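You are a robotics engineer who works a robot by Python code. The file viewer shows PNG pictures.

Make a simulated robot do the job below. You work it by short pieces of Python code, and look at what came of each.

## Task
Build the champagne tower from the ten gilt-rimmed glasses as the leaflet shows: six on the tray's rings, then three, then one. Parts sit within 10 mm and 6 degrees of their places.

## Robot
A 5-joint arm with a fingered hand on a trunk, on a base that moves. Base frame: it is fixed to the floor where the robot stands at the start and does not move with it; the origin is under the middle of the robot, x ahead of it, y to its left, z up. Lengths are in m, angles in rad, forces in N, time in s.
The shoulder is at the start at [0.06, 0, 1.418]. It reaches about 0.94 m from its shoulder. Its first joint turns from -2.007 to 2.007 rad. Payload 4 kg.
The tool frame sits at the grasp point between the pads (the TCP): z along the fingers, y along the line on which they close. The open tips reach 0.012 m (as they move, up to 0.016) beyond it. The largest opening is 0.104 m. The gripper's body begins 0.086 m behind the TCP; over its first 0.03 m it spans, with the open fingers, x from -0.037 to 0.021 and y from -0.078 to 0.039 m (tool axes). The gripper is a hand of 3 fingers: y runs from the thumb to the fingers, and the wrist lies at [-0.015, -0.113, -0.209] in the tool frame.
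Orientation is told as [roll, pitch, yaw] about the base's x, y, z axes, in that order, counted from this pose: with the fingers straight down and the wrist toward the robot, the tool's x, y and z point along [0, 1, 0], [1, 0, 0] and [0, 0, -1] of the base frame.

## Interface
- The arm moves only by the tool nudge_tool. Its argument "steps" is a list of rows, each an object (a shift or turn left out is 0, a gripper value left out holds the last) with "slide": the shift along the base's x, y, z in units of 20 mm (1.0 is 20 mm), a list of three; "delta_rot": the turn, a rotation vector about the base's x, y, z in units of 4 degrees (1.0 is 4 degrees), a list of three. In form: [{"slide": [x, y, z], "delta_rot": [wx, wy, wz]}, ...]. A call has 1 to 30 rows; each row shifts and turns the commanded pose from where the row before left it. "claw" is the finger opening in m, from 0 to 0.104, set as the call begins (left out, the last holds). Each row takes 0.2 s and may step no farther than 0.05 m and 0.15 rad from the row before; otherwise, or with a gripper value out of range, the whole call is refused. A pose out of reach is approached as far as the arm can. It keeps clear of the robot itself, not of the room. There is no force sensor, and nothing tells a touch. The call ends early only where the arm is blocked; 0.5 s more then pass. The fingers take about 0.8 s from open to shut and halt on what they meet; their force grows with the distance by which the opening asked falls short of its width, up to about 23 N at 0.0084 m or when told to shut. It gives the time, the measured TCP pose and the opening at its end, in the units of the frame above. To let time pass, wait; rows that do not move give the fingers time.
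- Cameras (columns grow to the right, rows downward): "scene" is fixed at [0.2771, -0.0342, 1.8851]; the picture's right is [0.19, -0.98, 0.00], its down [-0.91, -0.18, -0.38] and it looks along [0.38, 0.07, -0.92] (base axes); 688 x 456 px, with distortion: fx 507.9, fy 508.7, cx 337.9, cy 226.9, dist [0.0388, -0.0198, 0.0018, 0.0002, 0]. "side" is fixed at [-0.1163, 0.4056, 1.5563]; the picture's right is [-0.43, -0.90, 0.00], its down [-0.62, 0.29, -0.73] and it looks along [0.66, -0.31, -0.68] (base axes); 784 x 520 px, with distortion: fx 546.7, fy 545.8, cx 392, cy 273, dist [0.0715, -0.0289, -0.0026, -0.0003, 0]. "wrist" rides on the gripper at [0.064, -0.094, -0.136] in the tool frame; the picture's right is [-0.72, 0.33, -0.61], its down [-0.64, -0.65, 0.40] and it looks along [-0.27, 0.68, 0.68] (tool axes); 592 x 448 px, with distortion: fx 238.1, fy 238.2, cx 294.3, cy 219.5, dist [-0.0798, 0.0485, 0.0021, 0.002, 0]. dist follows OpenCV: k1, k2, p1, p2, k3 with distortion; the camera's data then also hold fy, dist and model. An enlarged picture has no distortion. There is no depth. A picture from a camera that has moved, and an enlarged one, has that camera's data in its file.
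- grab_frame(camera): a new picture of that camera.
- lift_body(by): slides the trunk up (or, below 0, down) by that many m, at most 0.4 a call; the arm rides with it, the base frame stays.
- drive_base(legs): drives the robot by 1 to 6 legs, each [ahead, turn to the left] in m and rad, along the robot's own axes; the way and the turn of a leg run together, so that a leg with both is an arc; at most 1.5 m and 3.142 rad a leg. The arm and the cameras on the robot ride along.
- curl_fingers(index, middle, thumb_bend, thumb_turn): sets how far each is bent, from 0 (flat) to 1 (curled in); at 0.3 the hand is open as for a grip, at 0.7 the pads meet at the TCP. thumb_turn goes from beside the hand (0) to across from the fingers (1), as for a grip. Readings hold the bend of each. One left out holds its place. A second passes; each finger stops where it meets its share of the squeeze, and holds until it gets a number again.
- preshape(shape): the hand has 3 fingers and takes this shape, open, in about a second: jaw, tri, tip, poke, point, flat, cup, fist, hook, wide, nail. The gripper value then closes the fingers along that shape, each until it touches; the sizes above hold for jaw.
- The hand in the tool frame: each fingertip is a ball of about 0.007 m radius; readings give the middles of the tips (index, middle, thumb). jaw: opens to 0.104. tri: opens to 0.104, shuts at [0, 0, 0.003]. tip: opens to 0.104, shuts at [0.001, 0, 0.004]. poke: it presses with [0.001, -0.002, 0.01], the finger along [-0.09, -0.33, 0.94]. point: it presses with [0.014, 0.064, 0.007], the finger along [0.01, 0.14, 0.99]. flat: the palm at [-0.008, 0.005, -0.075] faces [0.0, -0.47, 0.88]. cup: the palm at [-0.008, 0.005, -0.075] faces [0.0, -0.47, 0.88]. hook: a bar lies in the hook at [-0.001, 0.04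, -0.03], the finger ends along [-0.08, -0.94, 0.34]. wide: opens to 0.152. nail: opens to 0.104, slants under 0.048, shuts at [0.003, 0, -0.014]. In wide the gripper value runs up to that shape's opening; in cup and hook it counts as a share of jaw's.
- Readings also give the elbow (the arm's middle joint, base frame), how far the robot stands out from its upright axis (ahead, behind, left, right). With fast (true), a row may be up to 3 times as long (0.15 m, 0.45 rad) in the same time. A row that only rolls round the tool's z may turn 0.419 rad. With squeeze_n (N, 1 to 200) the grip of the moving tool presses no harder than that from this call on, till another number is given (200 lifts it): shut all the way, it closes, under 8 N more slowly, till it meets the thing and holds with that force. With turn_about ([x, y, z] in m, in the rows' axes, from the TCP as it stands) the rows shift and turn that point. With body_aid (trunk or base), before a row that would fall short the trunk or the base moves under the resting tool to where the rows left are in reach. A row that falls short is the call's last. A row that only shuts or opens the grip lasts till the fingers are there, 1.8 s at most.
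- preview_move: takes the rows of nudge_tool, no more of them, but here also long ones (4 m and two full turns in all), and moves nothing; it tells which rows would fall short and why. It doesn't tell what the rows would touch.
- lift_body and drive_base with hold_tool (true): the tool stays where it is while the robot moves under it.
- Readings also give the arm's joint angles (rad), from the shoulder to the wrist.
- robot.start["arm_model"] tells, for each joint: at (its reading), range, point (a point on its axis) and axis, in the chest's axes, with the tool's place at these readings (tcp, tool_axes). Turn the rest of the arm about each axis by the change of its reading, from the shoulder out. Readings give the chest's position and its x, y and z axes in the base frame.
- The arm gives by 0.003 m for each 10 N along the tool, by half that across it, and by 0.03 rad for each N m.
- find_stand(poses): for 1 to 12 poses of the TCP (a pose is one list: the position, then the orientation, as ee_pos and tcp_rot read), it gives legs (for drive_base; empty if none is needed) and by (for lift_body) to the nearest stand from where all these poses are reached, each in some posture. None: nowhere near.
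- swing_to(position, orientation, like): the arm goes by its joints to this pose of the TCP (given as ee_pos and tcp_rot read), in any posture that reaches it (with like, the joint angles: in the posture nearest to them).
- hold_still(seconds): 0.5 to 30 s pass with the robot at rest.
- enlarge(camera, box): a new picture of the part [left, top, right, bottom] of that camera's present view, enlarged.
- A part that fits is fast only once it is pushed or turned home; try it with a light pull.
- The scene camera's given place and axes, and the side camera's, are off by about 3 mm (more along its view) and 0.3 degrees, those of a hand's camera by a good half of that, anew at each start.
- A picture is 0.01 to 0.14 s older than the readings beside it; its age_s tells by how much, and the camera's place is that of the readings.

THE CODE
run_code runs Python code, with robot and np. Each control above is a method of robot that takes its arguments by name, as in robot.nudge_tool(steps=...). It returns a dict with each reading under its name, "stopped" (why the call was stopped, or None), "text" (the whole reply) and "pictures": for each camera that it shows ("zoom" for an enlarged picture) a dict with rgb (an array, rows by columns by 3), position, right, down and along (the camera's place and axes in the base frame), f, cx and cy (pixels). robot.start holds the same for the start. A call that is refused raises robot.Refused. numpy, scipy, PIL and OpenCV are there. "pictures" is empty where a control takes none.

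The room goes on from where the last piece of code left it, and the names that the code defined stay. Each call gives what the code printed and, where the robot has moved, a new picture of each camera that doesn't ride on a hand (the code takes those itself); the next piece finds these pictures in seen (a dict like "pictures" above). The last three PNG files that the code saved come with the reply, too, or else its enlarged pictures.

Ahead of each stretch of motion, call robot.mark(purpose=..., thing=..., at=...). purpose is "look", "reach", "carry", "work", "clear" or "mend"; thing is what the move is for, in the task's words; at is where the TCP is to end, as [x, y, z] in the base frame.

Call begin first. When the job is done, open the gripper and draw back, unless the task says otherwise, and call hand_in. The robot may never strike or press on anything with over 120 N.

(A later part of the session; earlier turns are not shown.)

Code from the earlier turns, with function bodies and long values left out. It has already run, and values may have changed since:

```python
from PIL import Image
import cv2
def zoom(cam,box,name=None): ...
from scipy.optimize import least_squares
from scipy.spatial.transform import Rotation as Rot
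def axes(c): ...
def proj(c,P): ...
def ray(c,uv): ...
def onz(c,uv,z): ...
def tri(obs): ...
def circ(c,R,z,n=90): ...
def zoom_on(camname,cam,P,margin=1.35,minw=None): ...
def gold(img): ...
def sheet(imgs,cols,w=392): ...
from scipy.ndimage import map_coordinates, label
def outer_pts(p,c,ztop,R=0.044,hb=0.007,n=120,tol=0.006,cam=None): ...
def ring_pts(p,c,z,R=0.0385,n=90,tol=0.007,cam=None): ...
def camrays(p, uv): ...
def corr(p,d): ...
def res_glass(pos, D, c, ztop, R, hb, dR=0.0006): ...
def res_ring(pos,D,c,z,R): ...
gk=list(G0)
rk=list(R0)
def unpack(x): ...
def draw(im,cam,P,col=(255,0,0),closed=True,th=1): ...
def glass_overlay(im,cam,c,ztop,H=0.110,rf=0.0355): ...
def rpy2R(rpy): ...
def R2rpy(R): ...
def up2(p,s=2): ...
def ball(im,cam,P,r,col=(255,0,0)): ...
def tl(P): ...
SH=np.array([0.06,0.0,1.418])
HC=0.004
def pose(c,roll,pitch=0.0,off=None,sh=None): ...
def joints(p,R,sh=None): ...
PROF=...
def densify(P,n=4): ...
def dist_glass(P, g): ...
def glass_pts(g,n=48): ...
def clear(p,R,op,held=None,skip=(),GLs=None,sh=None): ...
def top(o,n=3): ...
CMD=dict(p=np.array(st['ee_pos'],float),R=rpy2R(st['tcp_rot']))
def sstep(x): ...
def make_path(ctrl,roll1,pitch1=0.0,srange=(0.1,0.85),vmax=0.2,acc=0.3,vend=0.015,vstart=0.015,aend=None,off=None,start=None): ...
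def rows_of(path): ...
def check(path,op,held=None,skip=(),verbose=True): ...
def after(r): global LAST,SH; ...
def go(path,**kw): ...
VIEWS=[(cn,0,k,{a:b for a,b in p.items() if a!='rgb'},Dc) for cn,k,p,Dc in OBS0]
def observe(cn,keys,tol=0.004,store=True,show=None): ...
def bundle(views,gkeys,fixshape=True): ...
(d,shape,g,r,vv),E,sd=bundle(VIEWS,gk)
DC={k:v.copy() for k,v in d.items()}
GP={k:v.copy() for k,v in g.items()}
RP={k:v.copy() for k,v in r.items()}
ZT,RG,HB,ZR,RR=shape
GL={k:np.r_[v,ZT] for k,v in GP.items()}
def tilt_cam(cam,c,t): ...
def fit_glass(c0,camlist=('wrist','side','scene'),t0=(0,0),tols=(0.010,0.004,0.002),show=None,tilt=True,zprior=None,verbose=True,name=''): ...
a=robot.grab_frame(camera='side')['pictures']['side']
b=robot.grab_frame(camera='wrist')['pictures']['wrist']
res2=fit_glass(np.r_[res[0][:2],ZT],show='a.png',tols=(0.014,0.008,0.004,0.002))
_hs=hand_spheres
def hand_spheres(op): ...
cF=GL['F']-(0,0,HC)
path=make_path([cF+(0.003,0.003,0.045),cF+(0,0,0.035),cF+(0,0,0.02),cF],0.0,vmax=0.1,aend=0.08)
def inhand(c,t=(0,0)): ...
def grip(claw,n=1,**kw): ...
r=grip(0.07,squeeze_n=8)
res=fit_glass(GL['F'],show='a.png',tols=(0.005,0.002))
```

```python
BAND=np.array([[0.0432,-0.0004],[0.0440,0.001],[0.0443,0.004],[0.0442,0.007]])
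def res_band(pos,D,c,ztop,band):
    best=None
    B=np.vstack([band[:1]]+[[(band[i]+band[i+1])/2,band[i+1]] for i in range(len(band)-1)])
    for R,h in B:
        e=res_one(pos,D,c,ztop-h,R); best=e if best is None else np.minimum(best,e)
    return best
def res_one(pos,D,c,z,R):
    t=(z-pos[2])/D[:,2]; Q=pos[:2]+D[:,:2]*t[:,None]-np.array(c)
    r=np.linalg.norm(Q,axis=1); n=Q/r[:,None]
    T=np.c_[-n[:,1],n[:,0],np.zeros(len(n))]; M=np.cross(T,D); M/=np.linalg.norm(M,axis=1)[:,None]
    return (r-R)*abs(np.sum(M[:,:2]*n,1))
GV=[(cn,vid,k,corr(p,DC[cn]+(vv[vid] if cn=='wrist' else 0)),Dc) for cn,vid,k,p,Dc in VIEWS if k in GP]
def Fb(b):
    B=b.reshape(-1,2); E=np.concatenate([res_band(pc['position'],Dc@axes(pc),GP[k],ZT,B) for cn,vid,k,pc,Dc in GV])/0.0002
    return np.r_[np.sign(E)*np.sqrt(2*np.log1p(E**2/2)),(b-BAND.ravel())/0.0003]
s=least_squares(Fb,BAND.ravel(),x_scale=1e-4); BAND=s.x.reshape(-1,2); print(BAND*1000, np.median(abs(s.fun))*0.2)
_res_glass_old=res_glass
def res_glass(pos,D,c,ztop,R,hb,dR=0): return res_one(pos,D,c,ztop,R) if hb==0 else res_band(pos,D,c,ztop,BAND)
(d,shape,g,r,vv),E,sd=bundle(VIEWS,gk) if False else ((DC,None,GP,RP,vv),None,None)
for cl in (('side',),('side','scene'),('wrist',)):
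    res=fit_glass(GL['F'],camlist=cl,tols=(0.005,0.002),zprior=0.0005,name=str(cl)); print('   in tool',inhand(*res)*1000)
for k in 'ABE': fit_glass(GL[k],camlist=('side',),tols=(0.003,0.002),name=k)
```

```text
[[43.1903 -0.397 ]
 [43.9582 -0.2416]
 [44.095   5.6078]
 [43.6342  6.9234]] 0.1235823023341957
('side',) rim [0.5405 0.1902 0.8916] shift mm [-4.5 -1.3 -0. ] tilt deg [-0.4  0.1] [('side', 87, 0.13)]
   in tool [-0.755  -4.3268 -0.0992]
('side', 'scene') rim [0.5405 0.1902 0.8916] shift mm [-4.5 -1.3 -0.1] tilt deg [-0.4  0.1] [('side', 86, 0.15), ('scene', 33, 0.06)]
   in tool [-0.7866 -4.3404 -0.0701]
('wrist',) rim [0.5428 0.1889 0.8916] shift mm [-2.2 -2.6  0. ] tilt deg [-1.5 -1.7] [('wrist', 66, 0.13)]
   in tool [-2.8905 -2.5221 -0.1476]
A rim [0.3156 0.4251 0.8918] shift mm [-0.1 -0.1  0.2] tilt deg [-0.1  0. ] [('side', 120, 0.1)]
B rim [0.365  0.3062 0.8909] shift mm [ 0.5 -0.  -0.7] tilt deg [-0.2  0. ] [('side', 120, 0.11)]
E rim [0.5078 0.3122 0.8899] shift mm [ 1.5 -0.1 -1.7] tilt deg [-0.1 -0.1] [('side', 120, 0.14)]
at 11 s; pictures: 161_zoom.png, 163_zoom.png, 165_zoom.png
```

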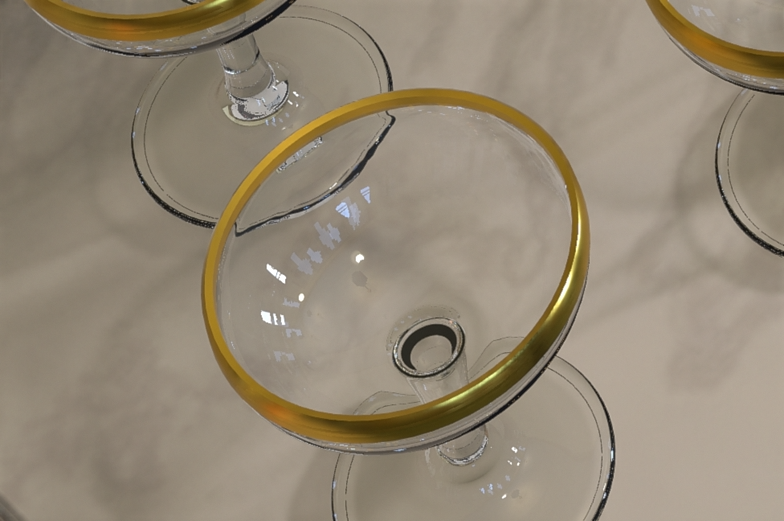

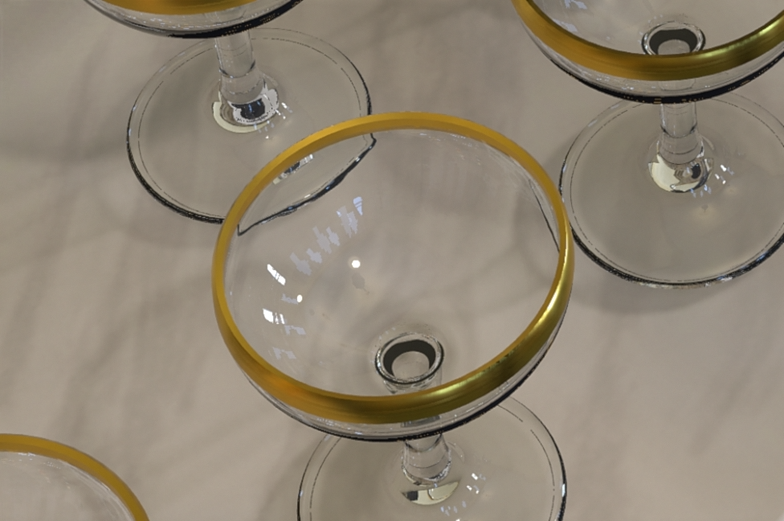

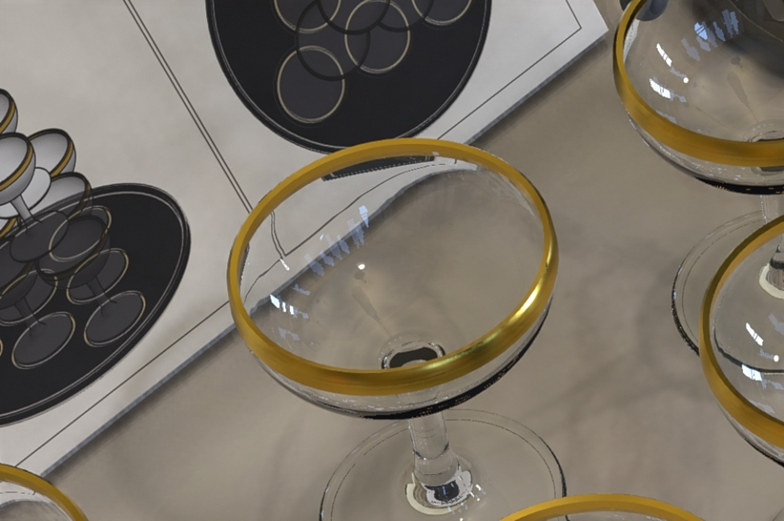

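```python
CEN=np.mean([RP[k] for k in rk],0); SPREAD=1.015
TG={k:CEN+(RP[k]-CEN)*SPREAD for k in rk}
for u,t3 in (('u1',('r1','r2','r4')),('u2',('r2','r3','r5')),('u3',('r4','r5','r6'))): TG[u]=np.mean([TG[k] for k in t3],0)
TG['top']=CEN.copy(); print(TG)
ZTAB=ZT-0.1112; ZTRAY=ZR-0.0003; GH=0.1115
Z1=ZT+(ZTRAY-ZTAB); print(ZTAB,ZTRAY,Z1)
OFF=(np.array([0.5405,0.1902,ZT-HC])-CMD['p'])@CMD['R']; print(OFF)
c0=CMD['p']+CMD['R']@OFF; c1=np.r_[TG['r1'],Z1-HC+0.012]
path=make_path([c0+(0,0,0.03),c0+(0.01,-0.01,0.075),c1+(-0.04,0.02,0.06),c1+(0,0,0.025),c1],0.0,off=OFF,vmax=0.18,acc=0.25,aend=0.12)
check(path,0.085,held='F')
print(robot.preview_move(steps=rows_of(path))['text'])
robot.mark(purpose='carry',thing='first glass to the far ring',at=[float(v) for v in pose(c1-(0,0,0.012),0,off=OFF)[0]])
r=go(path); print(r['fingertips'])
res=fit_glass(c1+(0,0,HC),camlist=('side','scene'),tols=(0.008,0.004,0.002),show='a.png',zprior=0.002)
resw=fit_glass(res[0],camlist=('wrist',),tols=(0.006,0.003,0.002),show='b.png',zprior=0.001); print(inhand(*resw)*1000)
z=zoom('side',[300,150,440,260],'c.png')
```

```text
{'r1': array([0.7952, 0.0501]), 'r2': array([ 0.7428, -0.0294]), 'r3': array([ 0.6902, -0.1088]), 'r4': array([0.7003, 0.0558]), 'r5': array([ 0.6478, -0.0236]), 'r6': array([0.6053, 0.0616]), 'u1': array([0.7461, 0.0255]), 'u2': array([ 0.6936, -0.054 ]), 'u3': array([0.6511, 0.0313]), 'top': array([0.6969, 0.0009])}
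0.7804250692559994 0.7869531423307162 0.8981531423307162
[-0.0009 -0.0052  0.    ]
15 rows; clearances mm: [('C:thumb', 19.3, 0), ('C:held', 26.6, 0), ('G:idx', 35.4, 14), ('E:held', 38.4, 0), ('G:held', 47.6, 14)]
every row is in reach
fingertips at the last pose, as now bent (base frame): [[0.846, 0.058, 0.902], [0.847, 0.041, 0.902], [0.75, 0.047, 0.903]]
t 14.3 stopped None ee [0.7994 0.0495 0.9065] meas-cmd mm [-0.9 -1.7  0.3] deg [-0.12  0.11 -0.02] grip 0.0808 SH [0.0584 0.0001 1.2593]
[[0.0058, 0.0449, 0.0034], [-0.0109, 0.0456, 0.0038], [0.0004, -0.0487, 0.0029]]
 rim [0.7945 0.0491 0.9097] shift mm [-0.7 -0.9 -0.5] tilt deg [0.4 1.3] [('side', 96, 0.19)]
 rim [0.7979 0.0499 0.9097] shift mm [3.4 0.8 0. ] tilt deg [-0.8  0.3] [('wrist', 65, 0.07)]
[ 0.4527 -1.5373  0.7978]
at 14 s; pictures: scene, side, a.png, b.png, c.png
```

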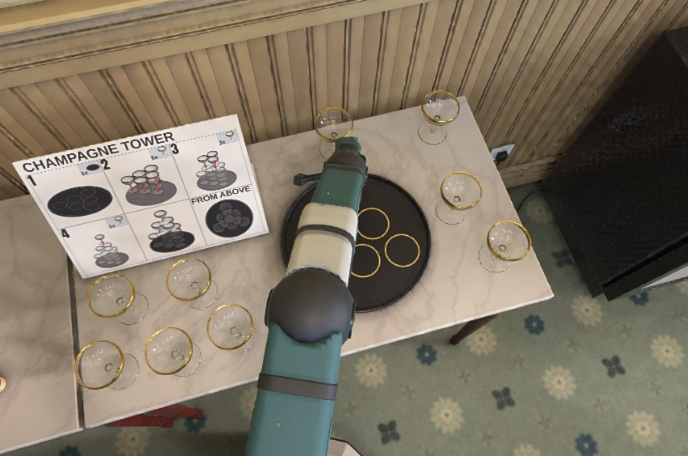

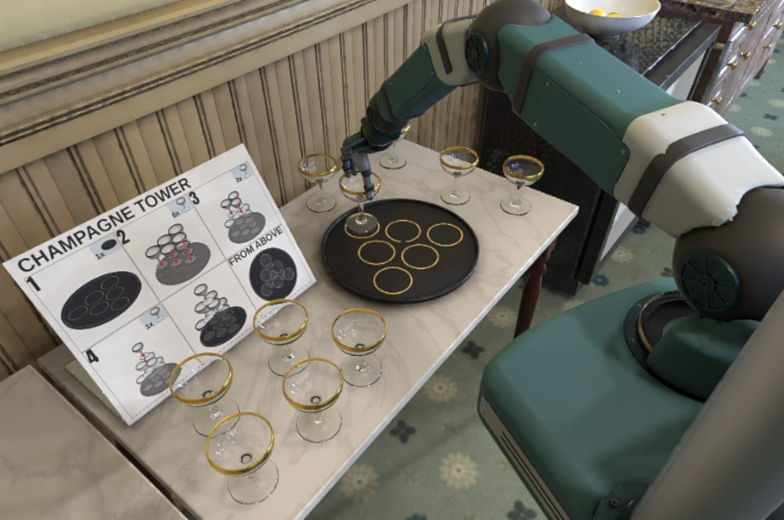

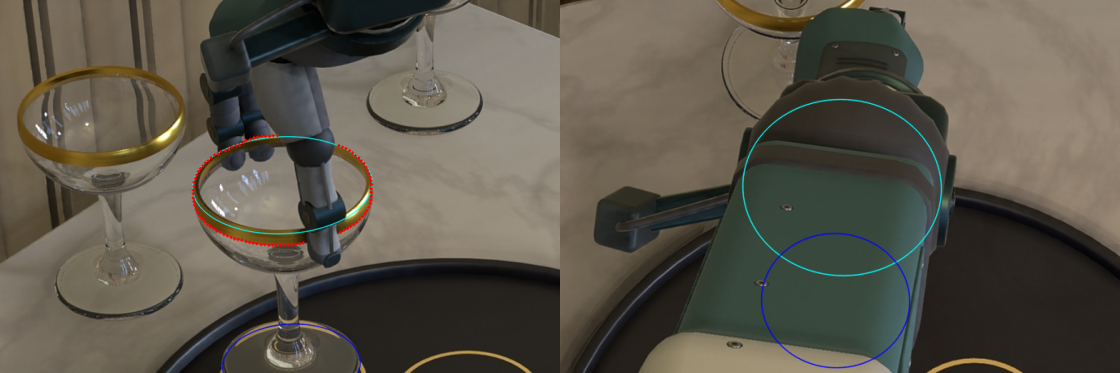

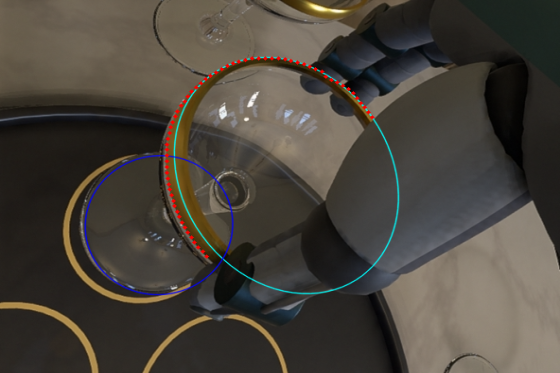

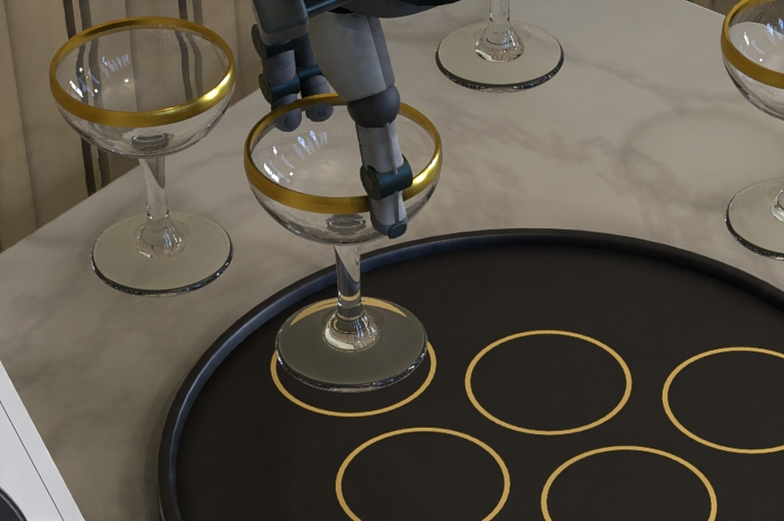

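```python
FOOT=np.array([[0.0360,0.1085],[0.0360,0.1110]])
def outline(cam,c,band,n):
    P=np.vstack([circ(c,R,c[2]-h,120) for R,h in band]); uv=proj(cam,P); c0=uv.mean(0)
    hull=cv2.convexHull(uv.astype(np.float32)).reshape(-1,2); hull=np.vstack([hull,hull[:1]])
    s=np.r_[0,np.cumsum(np.linalg.norm(np.diff(hull,axis=0),axis=1))]; ss=np.linspace(0,s[-1],n,endpoint=False)
    B=np.c_[np.interp(ss,s,hull[:,0]),np.interp(ss,s,hull[:,1])]
    T=np.roll(B,-1,0)-np.roll(B,1,0); N=np.c_[T[:,1],-T[:,0]]; N/=np.linalg.norm(N,axis=1)[:,None]
    if np.mean(np.sum(N*(B-c0),1))<0: N=-N
    return B,N
def foot_pts(p,cam,c,tol,n=90):
    g=cv2.GaussianBlur(cv2.cvtColor(p['rgb'],cv2.COLOR_RGB2GRAY).astype(float),(0,0),1.0)
    hsv=cv2.cvtColor(p['rgb'],cv2.COLOR_RGB2HSV); gm=(hsv[...,1]>95)&(hsv[...,2]>70)&(hsv[...,0]>=12)&(hsv[...,0]<=35)
    gm=cv2.dilate(gm.astype(np.uint8),np.ones((7,7),np.uint8)).astype(float)
    B,N=outline(cam,c,FOOT,n); depth=((c-(0,0,0.11)-cam['position'])@axes(cam).T)[2]
    bowl=cv2.convexHull(proj(cam,np.vstack([circ(c,r+0.001,c[2]-h,40) for r,h in PROF[:13]])).astype(np.float32))
    w=tol*p['f']/depth; t=np.arange(-w,w,0.5); H,W=g.shape; out=[]
    for b,nn in zip(B,N):
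        if cv2.pointPolygonTest(bowl,(float(b[0]),float(b[1])),False)>=0: continue
        q=b+t[:,None]*nn
        if q[:,0].min()<0 or q[:,1].min()<0 or q[:,0].max()>W-1 or q[:,1].max()>H-1: continue
        T=np.array([-nn[1],nn[0]])
        v=np.mean([map_coordinates(g,[(q+k*T)[:,1],(q+k*T)[:,0]],order=1) for k in (-2,0,2)],0)
        dv=abs(np.gradient(v))*2*(map_coordinates(gm,[q[:,1],q[:,0]],order=1)<0.1)
        pk=[i for i in range(1,len(t)-1) if dv[i]>=dv[i-1] and dv[i]>dv[i+1] and dv[i]>max(2.2,0.35*dv.max())]
        if pk: out.append(b+t[pk[-1]]*nn)
    return np.array(out).reshape(-1,2)
def inview(cc,c):
    Q=(c-cc['position'])@axes(cc).T; uv=proj(cc,c)[0]; H,W=cc['rgb'].shape[:2]
    return not(Q[2]<=0 or abs(Q[0]/Q[2])>1.3 or abs(Q[1]/Q[2])>1.1 or not(0<uv[0]<W and 0<uv[1]<H))
def fit2(c0,refs=(),camlist=('side','scene','wrist'),t0=(0,0),tols=(0.007,0.004,0.002,0.0015),show='a.png',zprior=0.003,name='',tprior=0.2,foot=True):
    c=np.array(c0,float); t=np.array(t0,float); dv=np.zeros(6); ps=[]; rs=[]
    for cn in camlist:
        cam=robot.grab_frame(camera=cn)['pictures'][cn]; cc=corr(cam,DC[cn])
        if not inview(cc,c): continue
        p=zoom_on(cn,cc,np.vstack([circ(c,0.047,c[2]),circ(c,0.04,c[2]-0.11)]),margin=1.2); ps.append((cn,p))
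        if cn=='wrist':
            for k in refs:
                cr=GL[k] if k in GL else np.r_[RP[k],ZR]
                if inview(cc,cr): rs.append((k,cr,zoom_on(cn,cc,circ(cr,0.047,cr[2]))))
    cw=lambda cn,p,dv: corr(p,DC[cn]+(dv if cn=='wrist' else 0))
    for it,tol in enumerate(tols):
        obs=[]
        for cn,p in ps:
            q=tilt_cam(cw(cn,p,dv),c,t)
            uv=outer_pts(p,c[:2],c[2],RG,HB,tol=tol,cam=q)
            if len(uv)>=12: obs.append((cn,p,'rim',uv,camrays(p,uv)))
            if foot and it>0:
                uv=foot_pts(p,q,c,max(tol,0.002))
                if len(uv)>=15: obs.append((cn,p,'foot',uv,camrays(p,uv)))
        for k,cr,p in rs:
            q=cw('wrist',p,dv)
            uv=outer_pts(p,cr[:2],cr[2],RG,HB,tol=min(tol,0.004),cam=q) if k in GL else ring_pts(p,cr[:2],ZR,RR,tol=0.006,cam=q)
            if len(uv)>=25: obs.append(('wrist',p,k,uv,camrays(p,uv)))
        if not any(o[2]=='rim' for o in obs): print(name,'not seen'); return None
        def F(x,split=False):
            E=[]
            for cn,p,kind,uv,Dc in obs:
                q=cw(cn,p,x[5:])
                if kind in('rim','foot'):
                    q=tilt_cam(q,x[:3],x[3:5]); e=res_band(q['position'],Dc@axes(q),x[:2],x[2],BAND if kind=='rim' else FOOT)
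                elif kind in GL: e=res_band(q['position'],Dc@axes(q),GL[kind][:2],GL[kind][2],BAND)
                else: e=res_one(q['position'],Dc@axes(q),RP[kind],ZR,RR)
                E.append(e)
            if split: return E
            sc=max(0.0004,tol/6); E=np.concatenate(E)/sc; E=np.sign(E)*np.sqrt(2*np.log1p(E**2/2))*0.3
            return np.r_[E,x[3:5]/tprior,(x[2]-c0[2])/zprior,x[5:]/np.array([.0015]*3+[.003]*3)]
        s=least_squares(F,np.r_[c,t,dv],x_scale=[.001]*3+[.02]*2+[.001]*3+[.003]*3,max_nfev=15); c=s.x[:3]; t=s.x[3:5]; dv=s.x[5:]
    E=F(s.x,True); up=Rot.from_rotvec([t[0],t[1],0]).apply([0,0,1]); ft=c-GH*up
    print(name,'rim',c,'d mm',np.round((c-c0)*1000,1),'tilt',np.round(np.degrees(t),1),'foot',ft,'dv',np.round(dv*1000,1))
    print('   ',' '.join('%s-%s:%d/%.2f'%(o[0][:2],o[2],len(e),np.median(abs(e))*1000) for o,e in zip(obs,E)))
    if show:
        ims=[]
        for cn,p in ps:
            im=p['rgb'].copy(); q=tilt_cam(cw(cn,p,dv),c,t); draw(im,q,circ(c,RG,c[2]),(0,255,255)); draw(im,q,circ(c,0.036,c[2]-0.110),(0,0,255))
            for o in obs:
                if o[1] is p:
                    for a in o[3]: cv2.circle(im,(int(round(a[0])),int(round(a[1]))),1,(255,0,0),-1)
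            ims.append(im)
        Image.fromarray(sheet(ims,len(ims),w=660)).save(show)
    return dict(c=c,t=t,foot=ft,up=up,dv=dv)
h=fit2(res[0],refs=['r2','r4','r5','r6','G'],name='held'); print('target',TG['r1'],ZTRAY)
fit2(GL['G'],camlist=('side',),show='b.png',name='G',zprior=0.0003);
```

```text
held rim [0.7958 0.0488 0.9089] d mm [ 1.3 -0.4 -0.8] tilt [0.4 0.6] foot [0.7947 0.0494 0.7974] dv [-0.1  2.1 -0.7 -1.3 -1.9 -1.8]
    si-rim:96/0.30 si-foot:68/0.21 sc-foot:16/0.90 wr-rim:65/0.14 wr-foot:45/0.12 wr-r2:88/0.03 wr-r4:69/0.06 wr-G:120/0.12
target [0.7952 0.0501] 0.7869531423307162
G rim [0.9252 0.099  0.8916] d mm [ 0.1  0.  -0. ] tilt [-0.1  0.1] foot [0.9249 0.0987 0.7801] dv [0. 0. 0. 0. 0. 0.]
    si-rim:120/0.13 si-foot:78/0.41
at 14 s; pictures: a.png, b.png
```

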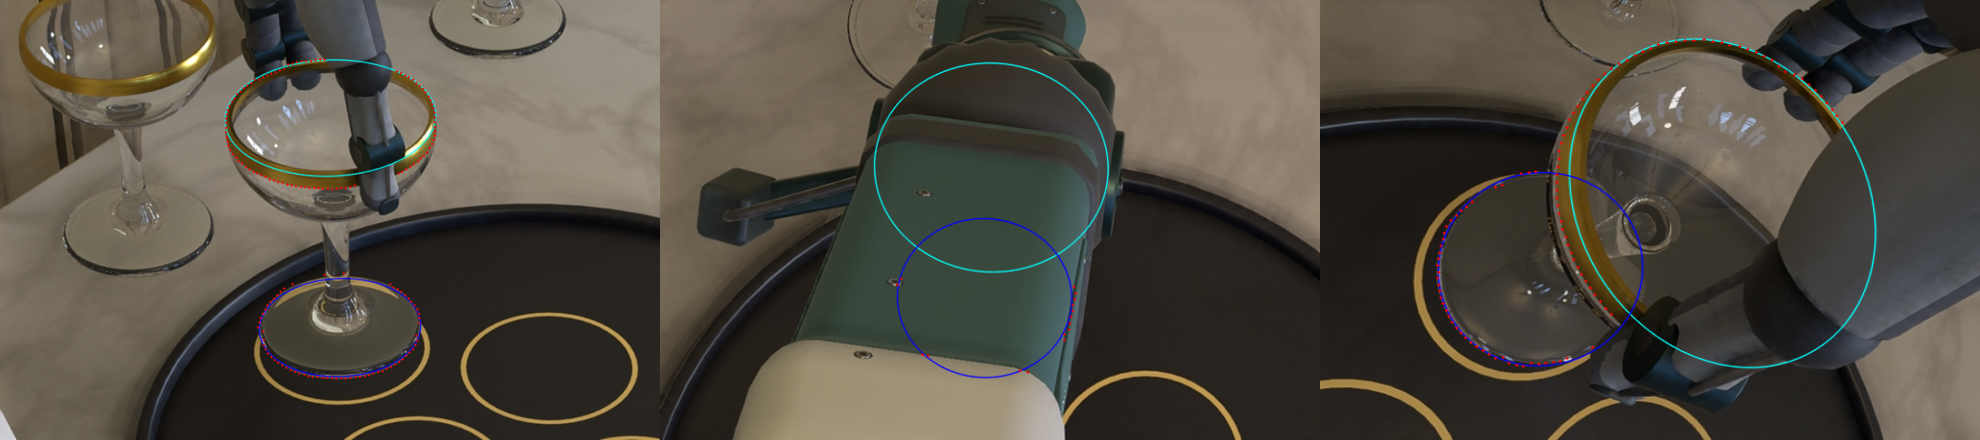

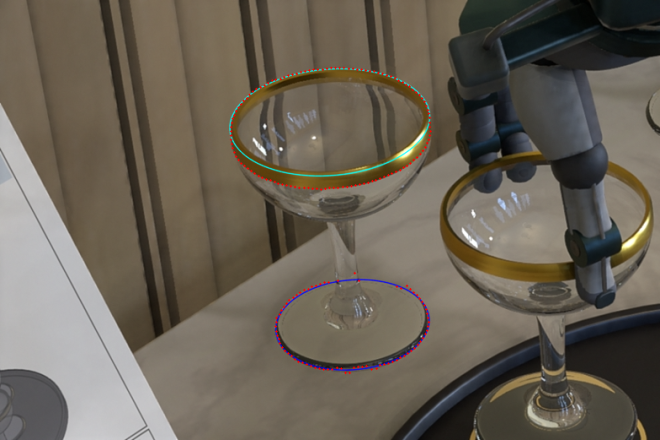

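```python
def lower(h,tgt,zs,press=0.0007,off=None):
    ro,pi,_=R2rpy(CMD['R']); c0=CMD['p']+CMD['R']@OFF
    aim=0.7*h['foot'][:2]+0.3*h['c'][:2]
    dxy=np.array(tgt)-aim; dz=zs-h['foot'][2]-press
    c1=c0+np.r_[dxy,dz]; print('move mm',np.round((c1-c0)*1000,1))
    return make_path([c0+np.r_[dxy*0.8,dz*0.3],c0+np.r_[dxy,dz*0.6],c1],ro,pi,off=OFF,vmax=0.03,acc=0.1,aend=0.03,vend=0.006,vstart=0.01)
path=lower(h,TG['r1'],ZTRAY); print(len(path))
r=go(path)
h=fit2(np.r_[TG['r1'],Z1],refs=['r2','r4','G'],name='down',camlist=('side','wrist'),tols=(0.004,0.002,0.0015))
if abs(h['foot'][2]-ZTRAY)<0.0015:
    robot.mark(purpose='clear',thing='first glass',at=[float(v) for v in CMD['p']])
    r=grip(0.112)
    h=fit2(np.r_[TG['r1'],Z1],refs=['r2','r4','G'],name='free',camlist=('side','wrist'),tols=(0.004,0.002,0.0015),show='b.png')
```

```text
move mm [  0.2   0.9 -11.1]
4
t 15.6 stopped None ee [0.8006 0.05   0.8946] meas-cmd mm [ 0.1 -2.1 -0.4] deg [-0.11 -0.01 -0.09] grip 0.0808 SH [0.0583 0.0002 1.2594]
down rim [0.7958 0.0499 0.899 ] d mm [ 0.6 -0.2  0.8] tilt [-0.   0.4] foot [0.7951 0.0498 0.7875] dv [ 0.1  0.7  0.2  0.  -2.2  0.1]
    si-rim:96/0.28 si-foot:74/0.26 wr-rim:65/0.16 wr-foot:42/0.16 wr-r2:82/0.03 wr-r4:66/0.05 wr-G:120/0.11
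t 16.7 stopped None ee [0.8006 0.0501 0.8943] meas-cmd mm [ 0.1 -2.  -0.7] deg [-0.11 -0.01 -0.09] grip 0.112 SH [0.0583 0.0002 1.2593]
tips [[0.0058, 0.0622, 0.0001], [-0.0112, 0.0629, 0.0018], [0.0003, -0.0632, -0.0014]] bend [0.29, 0.28, 0.38, 0.99]
free rim [0.795  0.0501 0.8988] d mm [-0.2  0.1  0.6] tilt [-0.2 -0.1] foot [0.7951 0.0498 0.7873] dv [ 0.2  0.4  0.2 -0.6 -2.4 -0.2]
    si-rim:92/0.26 si-foot:73/0.21 wr-rim:66/0.16 wr-foot:43/0.28 wr-r2:56/0.05 wr-r4:66/0.06 wr-G:120/0.12
at 17 s; pictures: scene, side, a.png, b.png
```

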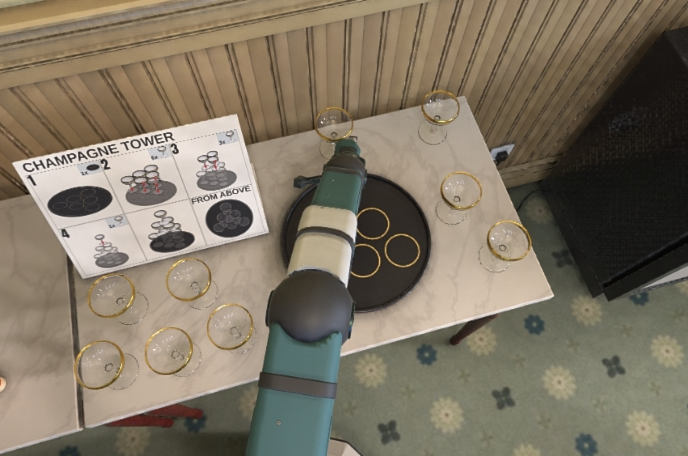

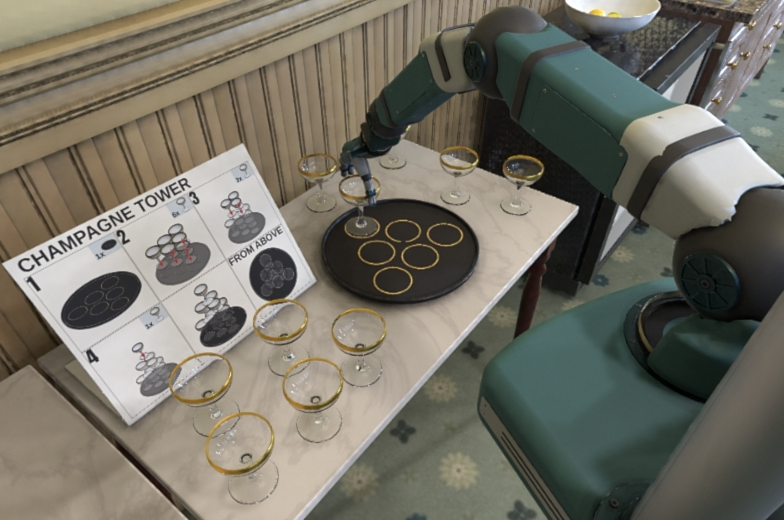

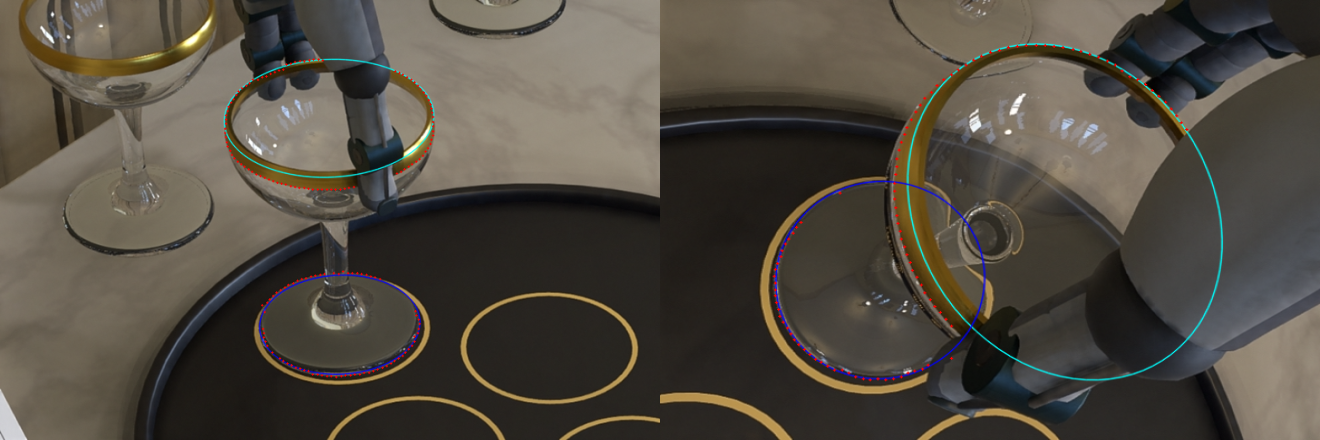

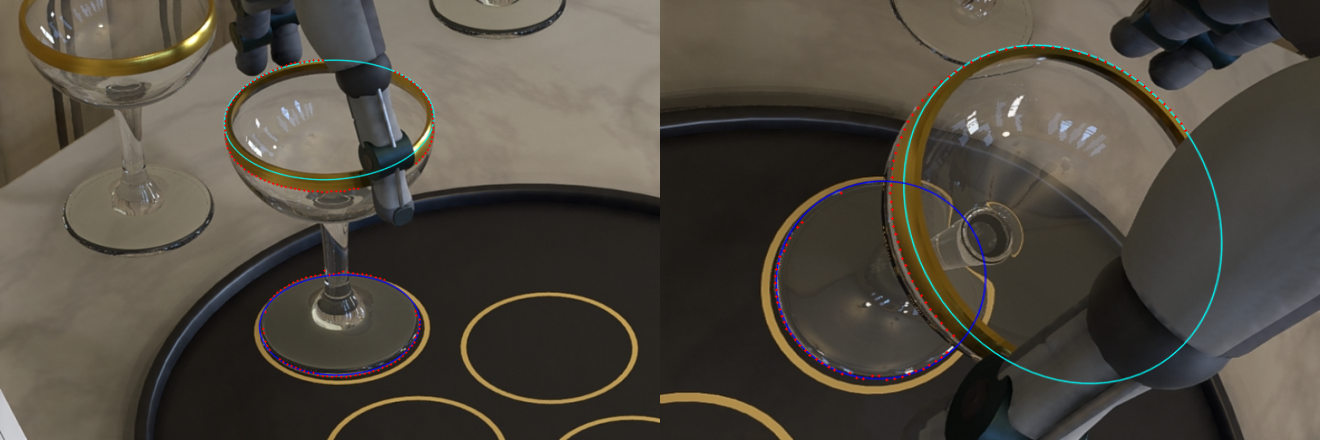

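```python
Z1=0.8988; ZTRAY=0.7873
del GL['F']; GL['p1']=np.r_[h['c'][:2],Z1]
CMD['p']=CMD['p']+np.array([-0.0003,-0.0008,0])
C_T=np.array([-0.0012,-0.003,0.0])
def reach(k,roll,thing,via=None,rise=0.05,hover=0.028,op=0.114,srange=(0.15,0.8),dry=False,vmax=0.22):
    c0=CMD['p']+CMD['R']@C_T; c1=GL[k]-(0,0,HC)
    zt=max(c0[2],c1[2])+rise+0.015
    ctrl=[c0+(0,0,rise*0.6),np.r_[c0[:2],c0[2]+rise+0.02]]+([np.array(v) for v in via] if via else [])+[np.r_[c1[:2],c1[2]+hover+0.05],c1+(0,0,hover+0.012),c1+(0,0,hover)]
    path=make_path(ctrl,np.radians(roll),srange=srange,vmax=vmax,acc=0.3)
    m=check(path,op); pv=robot.preview_move(steps=rows_of(path))['text'].split('\n')[0]; print(pv)
    if dry or m<0.001 or not pv.startswith('every row'): return False
    robot.mark(purpose='reach',thing=thing,at=[float(v) for v in pose(c1,np.radians(roll))[0]])
    go(path); return True
def settle_and_grip(k,roll,refs,op=0.114,depth=0.0,camlist=('side','scene','wrist')):
    h=fit2(GL[k],refs=refs,name='check '+k,tols=(0.006,0.003,0.0015),zprior=0.0005,tprior=0.02,camlist=camlist)
    if h is None or np.linalg.norm(h['c']-GL[k])>0.002 or len(h)==0: print('LOOK AGAIN'); return None
    c0=CMD['p']+CMD['R']@C_T; c1=GL[k]-(0,0,HC+depth)
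    path=make_path([c1+(0,0,0.015),c1],np.radians(roll),vmax=0.07,acc=0.2,aend=0.08)
    if check(path,op)<0.002: return None
    go(path); r=grip(0.07,squeeze_n=8)
    h=fit2(GL[k],refs=refs,name='gripped',tols=(0.006,0.003,0.0015),zprior=0.001,show='b.png',camlist=camlist)
    global OFF
    OFF=(h['c']-HC*h['up']-CMD['p'])@CMD['R']; print('OFF',OFF*1000)
    return h
if reach('C',0,'second glass'):
    h=settle_and_grip('C',0,['E','r6','r5','p1'])
```

```text
15 rows; clearances mm: [('p1:thumb', 7.2, 0), ('C:thumb', 22.0, 14), ('G:idx', 22.7, 0), ('p1:mid', 29.3, 2), ('E:idx', 30.2, 14)]
every row is in reach
t 20.1 stopped None ee [0.4311 0.2067 0.9154] meas-cmd mm [-1.8 -0.8 -0.2] deg [ 0.21 -0.02 -0.11] grip 0.1121 SH [0.0582 0.0003 1.2594]
check C rim [0.4308 0.2051 0.8916] d mm [0. 0. 0.] tilt [ 0.  -0.1] foot [0.431  0.2051 0.7801] dv [-0.9 -0.7  0.8 -0.8 -1.  -2. ]
    si-rim:88/0.16 si-foot:66/0.20 sc-rim:41/0.04 sc-foot:27/0.18 wr-rim:76/0.10 wr-foot:51/0.13 wr-E:120/0.15 wr-r6:51/0.06 wr-r5:90/0.05
4 rows; clearances mm: [('C:thumb', 7.7, 3), ('E:idx', 21.8, 3), ('B:thumb', 74.3, 3), ('leaf', 169.6, 3)]
t 21.3 stopped None ee [0.4329 0.2065 0.8868] meas-cmd mm [-0.  -1.  -0.8] deg [ 0.21 -0.02 -0.21] grip 0.1121 SH [0.0583 0.0002 1.2594]
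t 22.6 stopped None ee [0.4325 0.2063 0.8869] meas-cmd mm [-0.4 -1.2 -0.7] deg [ 0.21 -0.02 -0.21] grip 0.0833 SH [0.0581 0.0002 1.2594]
tips [[0.0066, 0.046, 0.004], [-0.0112, 0.0471, 0.0038], [0.0005, -0.05, 0.0028]] bend [0.4, 0.4, 0.37, 0.98]
gripped rim [0.4307 0.205  0.8917] d mm [-0.1 -0.1  0. ] tilt [-0.  -0.1] foot [0.4308 0.2049 0.7802] dv [-1.  -0.7  0.5 -0.6 -3.   0.7]
    si-rim:71/0.16 si-foot:67/0.21 sc-rim:35/0.05 sc-foot:24/0.24 wr-rim:67/0.18 wr-foot:55/0.15 wr-E:120/0.10 wr-r6:61/0.06 wr-r5:90/0.03
OFF [-1.241  -3.1033 -0.0396]
at 23 s; pictures: scene, side, a.png, b.png
```

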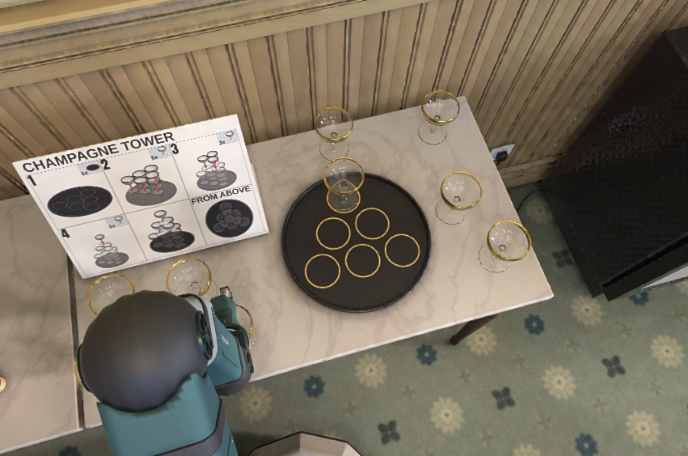

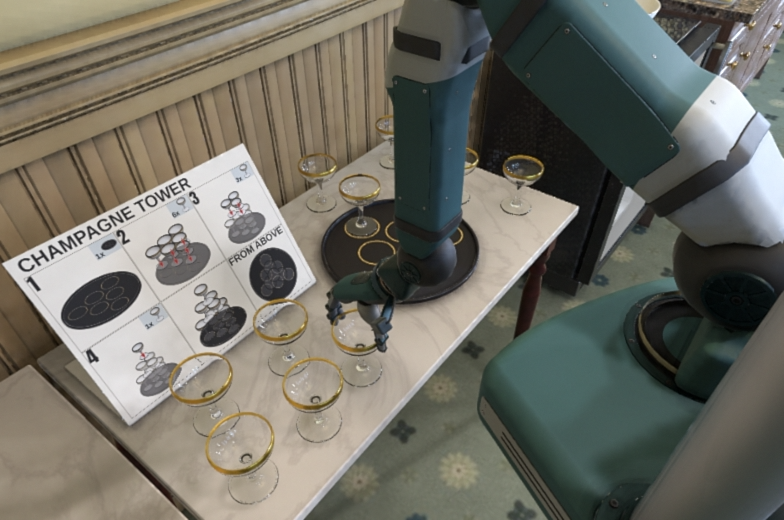

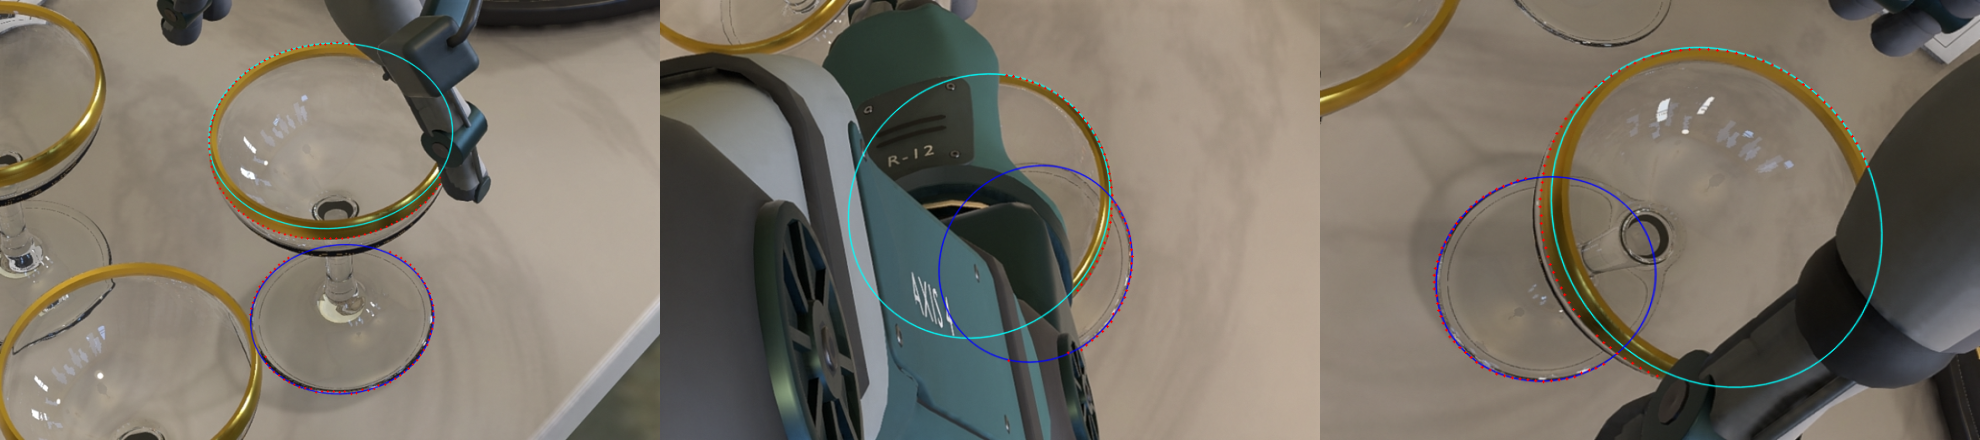

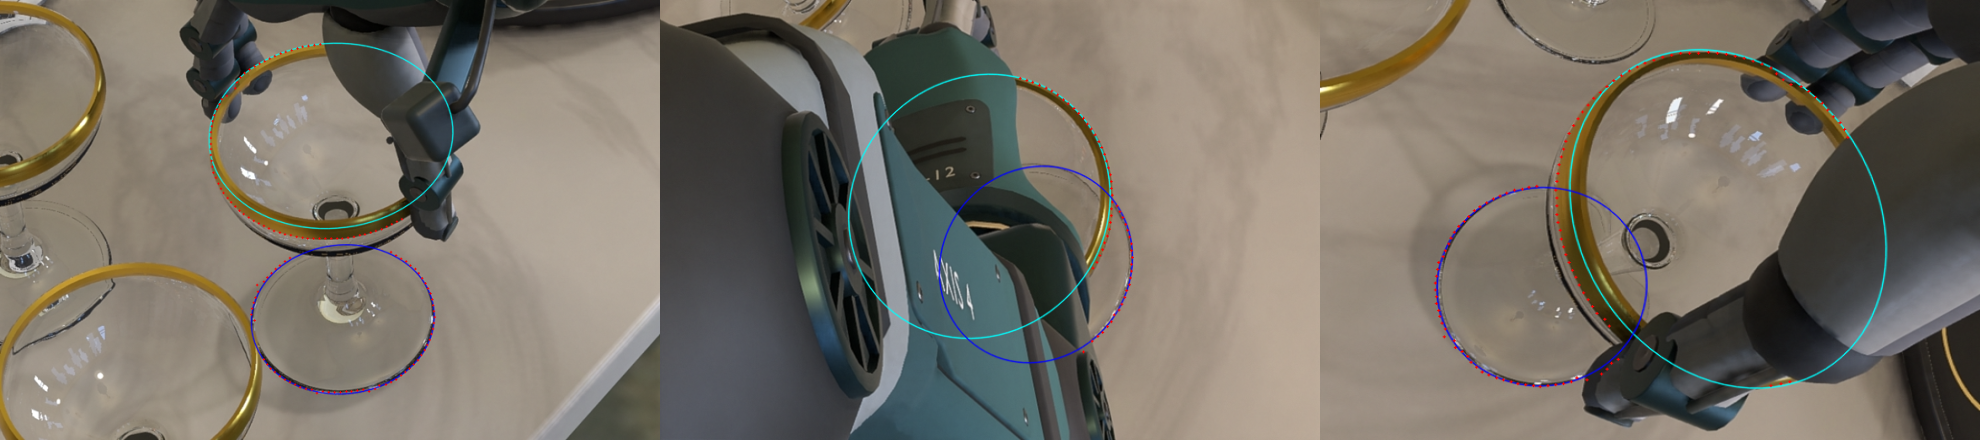

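```python
def survey(keys,camlist=('scene','side')):
    """shift of standing glasses and rings against the model, by the fixed cameras"""
    out={}
    for cn in camlist:
        for _,_,k,p,Dc in observe(cn,keys,store=False,tol=0.005):
            out.setdefault(k,[]).append((corr(p,DC[cn]),Dc))
    s_=''; res={}
    for k in keys:
        if k not in out: s_+=' %s:unseen'%k; continue
        c=GL[k] if k in GL else np.r_[RP[k],ZR]
        def F(x): return np.concatenate([res_band(q['position'],Dc@axes(q),x,c[2],BAND) if k in GL else res_one(q['position'],Dc@axes(q),x,ZR,RR) for q,Dc in out[k]])
        s=least_squares(F,c[:2],loss='cauchy',f_scale=0.0004,x_scale=0.001); res[k]=s.x
        s_+=' %s:%s(n%d,%.2f)'%(k,np.round((s.x-c[:2])*1000,1),len(s.fun),np.median(abs(s.fun))*1000)
    print('survey',s_); return res
def carry(k,tgt,ztop,ctrl_fn,thing,away=(0,0),hov=0.012,dry=False,vmax=0.18,minc=0.004):
    ro,pi,_=R2rpy(CMD['R']); c0=CMD['p']+CMD['R']@OFF
    cf=np.r_[tgt,ztop-HC]; c1=cf+np.r_[away,hov]
    path=make_path(ctrl_fn(c0,c1)+[c1],ro,pi,off=OFF,vmax=vmax,acc=0.25,aend=0.1)
    m=check(path,0.087,held=k); pv=robot.preview_move(steps=rows_of(path))['text'].split('\n')[0]; print(pv)
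    if dry or m<minc or not pv.startswith('every row'): return None
    robot.mark(purpose='carry',thing=thing,at=[float(v) for v in pose(cf,ro,pi,off=OFF)[0]])
    r=go(path); print(r['fingertips']); return c1+(0,0,HC)
def unit(a): return np.array([np.cos(np.radians(a)),np.sin(np.radians(a))])
survey(['p1','r2','r3','r6'])
c=carry('C',TG['r2'],Z1,lambda c0,c1:[c0+(0,0,0.025),c0+(0.01,-0.025,0.065),c1+(-0.07,0.0,0.05),c1+(-0.012,-0.008,0.02)],'second glass to its ring',away=0.005*unit(225))
if c is not None:
    h=fit2(c,refs=['p1','r3','r4','r5'],name='held',camlist=('side','wrist')); print('target',TG['r2'],ZTRAY)
```

```text
survey  p1:[-0.   0.2](n240,0.18) r2:[-0.  0.](n123,0.02) r3:[ 0.1 -0.1](n90,0.03) r6:[-0.   0.1](n90,0.03)
19 rows; clearances mm: [('p1:held', 12.7, 18), ('p1:idx', 28.3, 18), ('E:idx', 31.7, 0), ('B:held', 32.7, 0), ('E:held', 42.9, 0)]
every row is in reach
t 26.9 stopped None ee [ 0.7415 -0.0325  0.9053] meas-cmd mm [-0.9 -0.6 -1.5] deg [0. 0. 0.] grip 0.0801 SH [0.0584 0.0002 1.2593]
[[0.0066, 0.046, 0.004], [-0.0113, 0.0461, 0.0037], [0.0004, -0.0488, 0.0029]]
held rim [ 0.7383 -0.0338  0.9095] d mm [-0.9 -0.9 -1.3] tilt [0.9 0.1] foot [ 0.738  -0.0322  0.7981] dv [-0.6  0.6  0.3 -0.5 -2.  -3.4]
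    si-rim:95/0.27 si-foot:76/0.15 wr-rim:65/0.14 wr-foot:48/0.33 wr-p1:120/0.16 wr-r3:67/0.04 wr-r4:90/0.06 wr-r5:73/0.04
target [ 0.7428 -0.0294] 0.7873
at 27 s; pictures: scene, side, a.png
```

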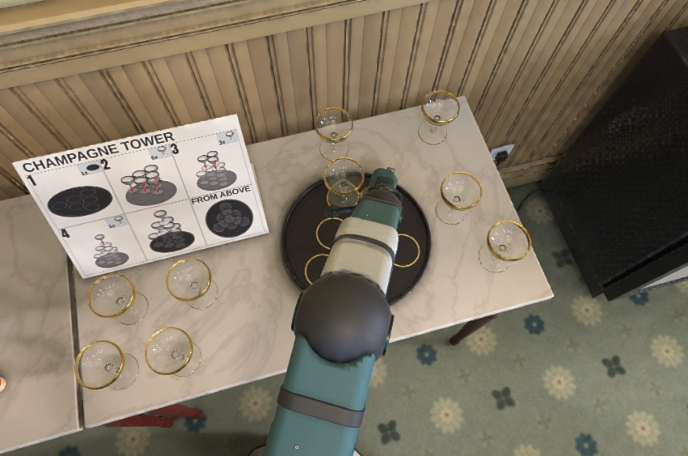

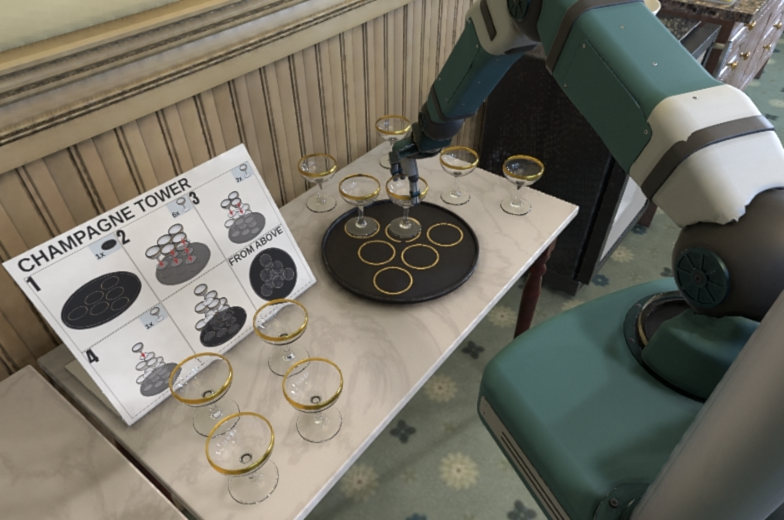

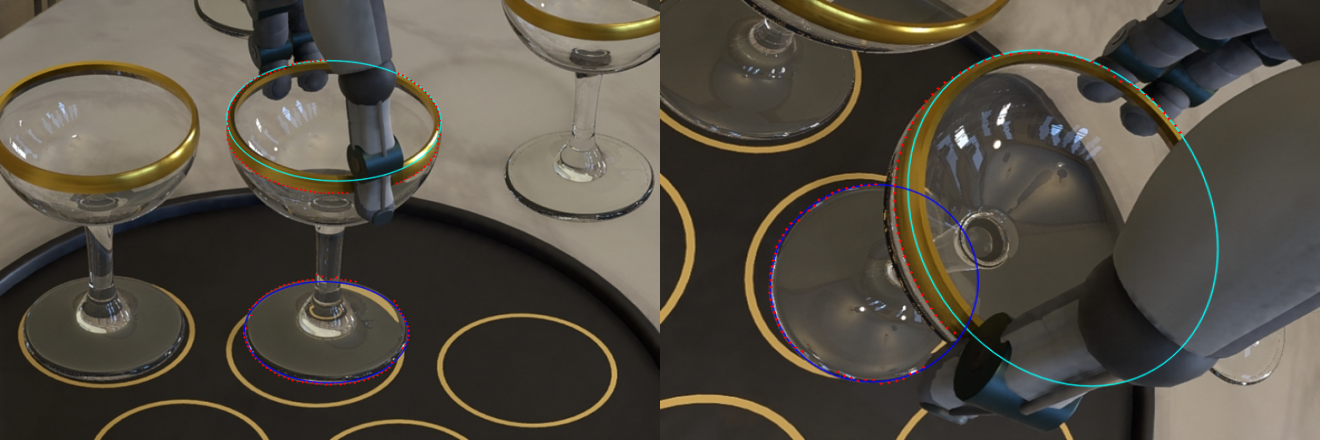

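```python
def put(h,k,new,tgt,zs,thing,refs,op=0.110,press=0.0008,camlist=('side','wrist'),minc=0.003):
    path=lower(h,tgt,zs,press=press)
    if check(path,0.087,held=k if zs<0.8 else None,skip=(k,))<minc: return None
    go(path)
    h2=fit2(np.r_[tgt,zs+GH],refs=refs,name='down',camlist=camlist,tols=(0.004,0.002,0.0015))
    print('foot error mm',np.round((h2['foot']-np.r_[tgt,zs])*1000,1),'open clearance',top(clear(CMD['p'],CMD['R'],op,skip=(k,))))
    if abs(h2['foot'][2]-zs)>0.0013 or np.linalg.norm(h2['foot'][:2]-tgt)>0.0025: print('NOT RELEASED'); return None
    return release(k,new,tgt,zs,thing,refs,op,camlist)
def release(k,new,tgt,zs,thing,refs,op=0.110,camlist=('side','wrist')):
    robot.mark(purpose='clear',thing=thing,at=[float(v) for v in CMD['p']])
    grip(op)
    h3=fit2(np.r_[tgt,zs+GH],refs=refs,name='free',camlist=camlist,tols=(0.004,0.002,0.0015),show='b.png')
    del GL[k]; GL[new]=np.r_[h3['c'][:2],zs+GH]; print('error mm',np.round((h3['c']-np.r_[tgt,zs+GH])*1000,1))
    return h3
h3=put(h,'C','p2',TG['r2'],ZTRAY,'second glass',['p1','r3','r4','r5'])
```

```text
move mm [  4.6   3.3 -11.6]
5 rows; clearances mm: [('p1:held', 6.0, 4), ('p1:idx', 23.9, 4), ('leaf:held', 204.9, 4), ('leaf', 212.8, 4)]
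t 28.1 stopped None ee [ 0.7453 -0.0289  0.8957] meas-cmd mm [-1.7 -0.2  0.5] deg [ 0.06 -0.   -0.29] grip 0.0801 SH [0.0583 0.0002 1.2594]
down rim [ 0.7432 -0.0306  0.8992] d mm [ 0.5 -1.1  0.4] tilt [0.8 0.2] foot [ 0.7428 -0.029   0.7877] dv [-0.4  0.7  0.6 -2.1 -2.7 -1.5]
    si-rim:96/0.24 si-foot:75/0.16 wr-rim:65/0.19 wr-foot:46/0.44 wr-p1:120/0.20 wr-r3:71/0.03 wr-r4:90/0.05 wr-r5:65/0.04
foot error mm [0.1 0.4 0.4] open clearance [('p1:idx', 25.6), ('leaf', 212.8)]
t 29.3 stopped None ee [ 0.7469 -0.0296  0.8947] meas-cmd mm [-0.1 -0.9 -0.5] deg [ 0.06 -0.   -0.29] grip 0.1122 SH [0.0583 0.0002 1.2593]
tips [[0.0063, 0.0621, 0.0011], [-0.0106, 0.0619, 0.0033], [-0.0011, -0.0631, -0.0008]] bend [0.29, 0.28, 0.38, 0.98]
free rim [ 0.7425 -0.0295  0.8988] d mm [-0.3 -0.  -0. ] tilt [-0.2 -0. ] foot [ 0.7426 -0.0299  0.7873] dv [-1.2  0.1  0.5 -0.8 -3.6 -1.4]
    si-rim:93/0.26 si-foot:71/0.36 wr-rim:68/0.17 wr-foot:49/0.29 wr-p1:120/0.18 wr-r3:59/0.06 wr-r4:90/0.06 wr-r5:65/0.05
error mm [-0.3 -0.  -0. ]
at 29 s; pictures: scene, side, a.png, b.png
```

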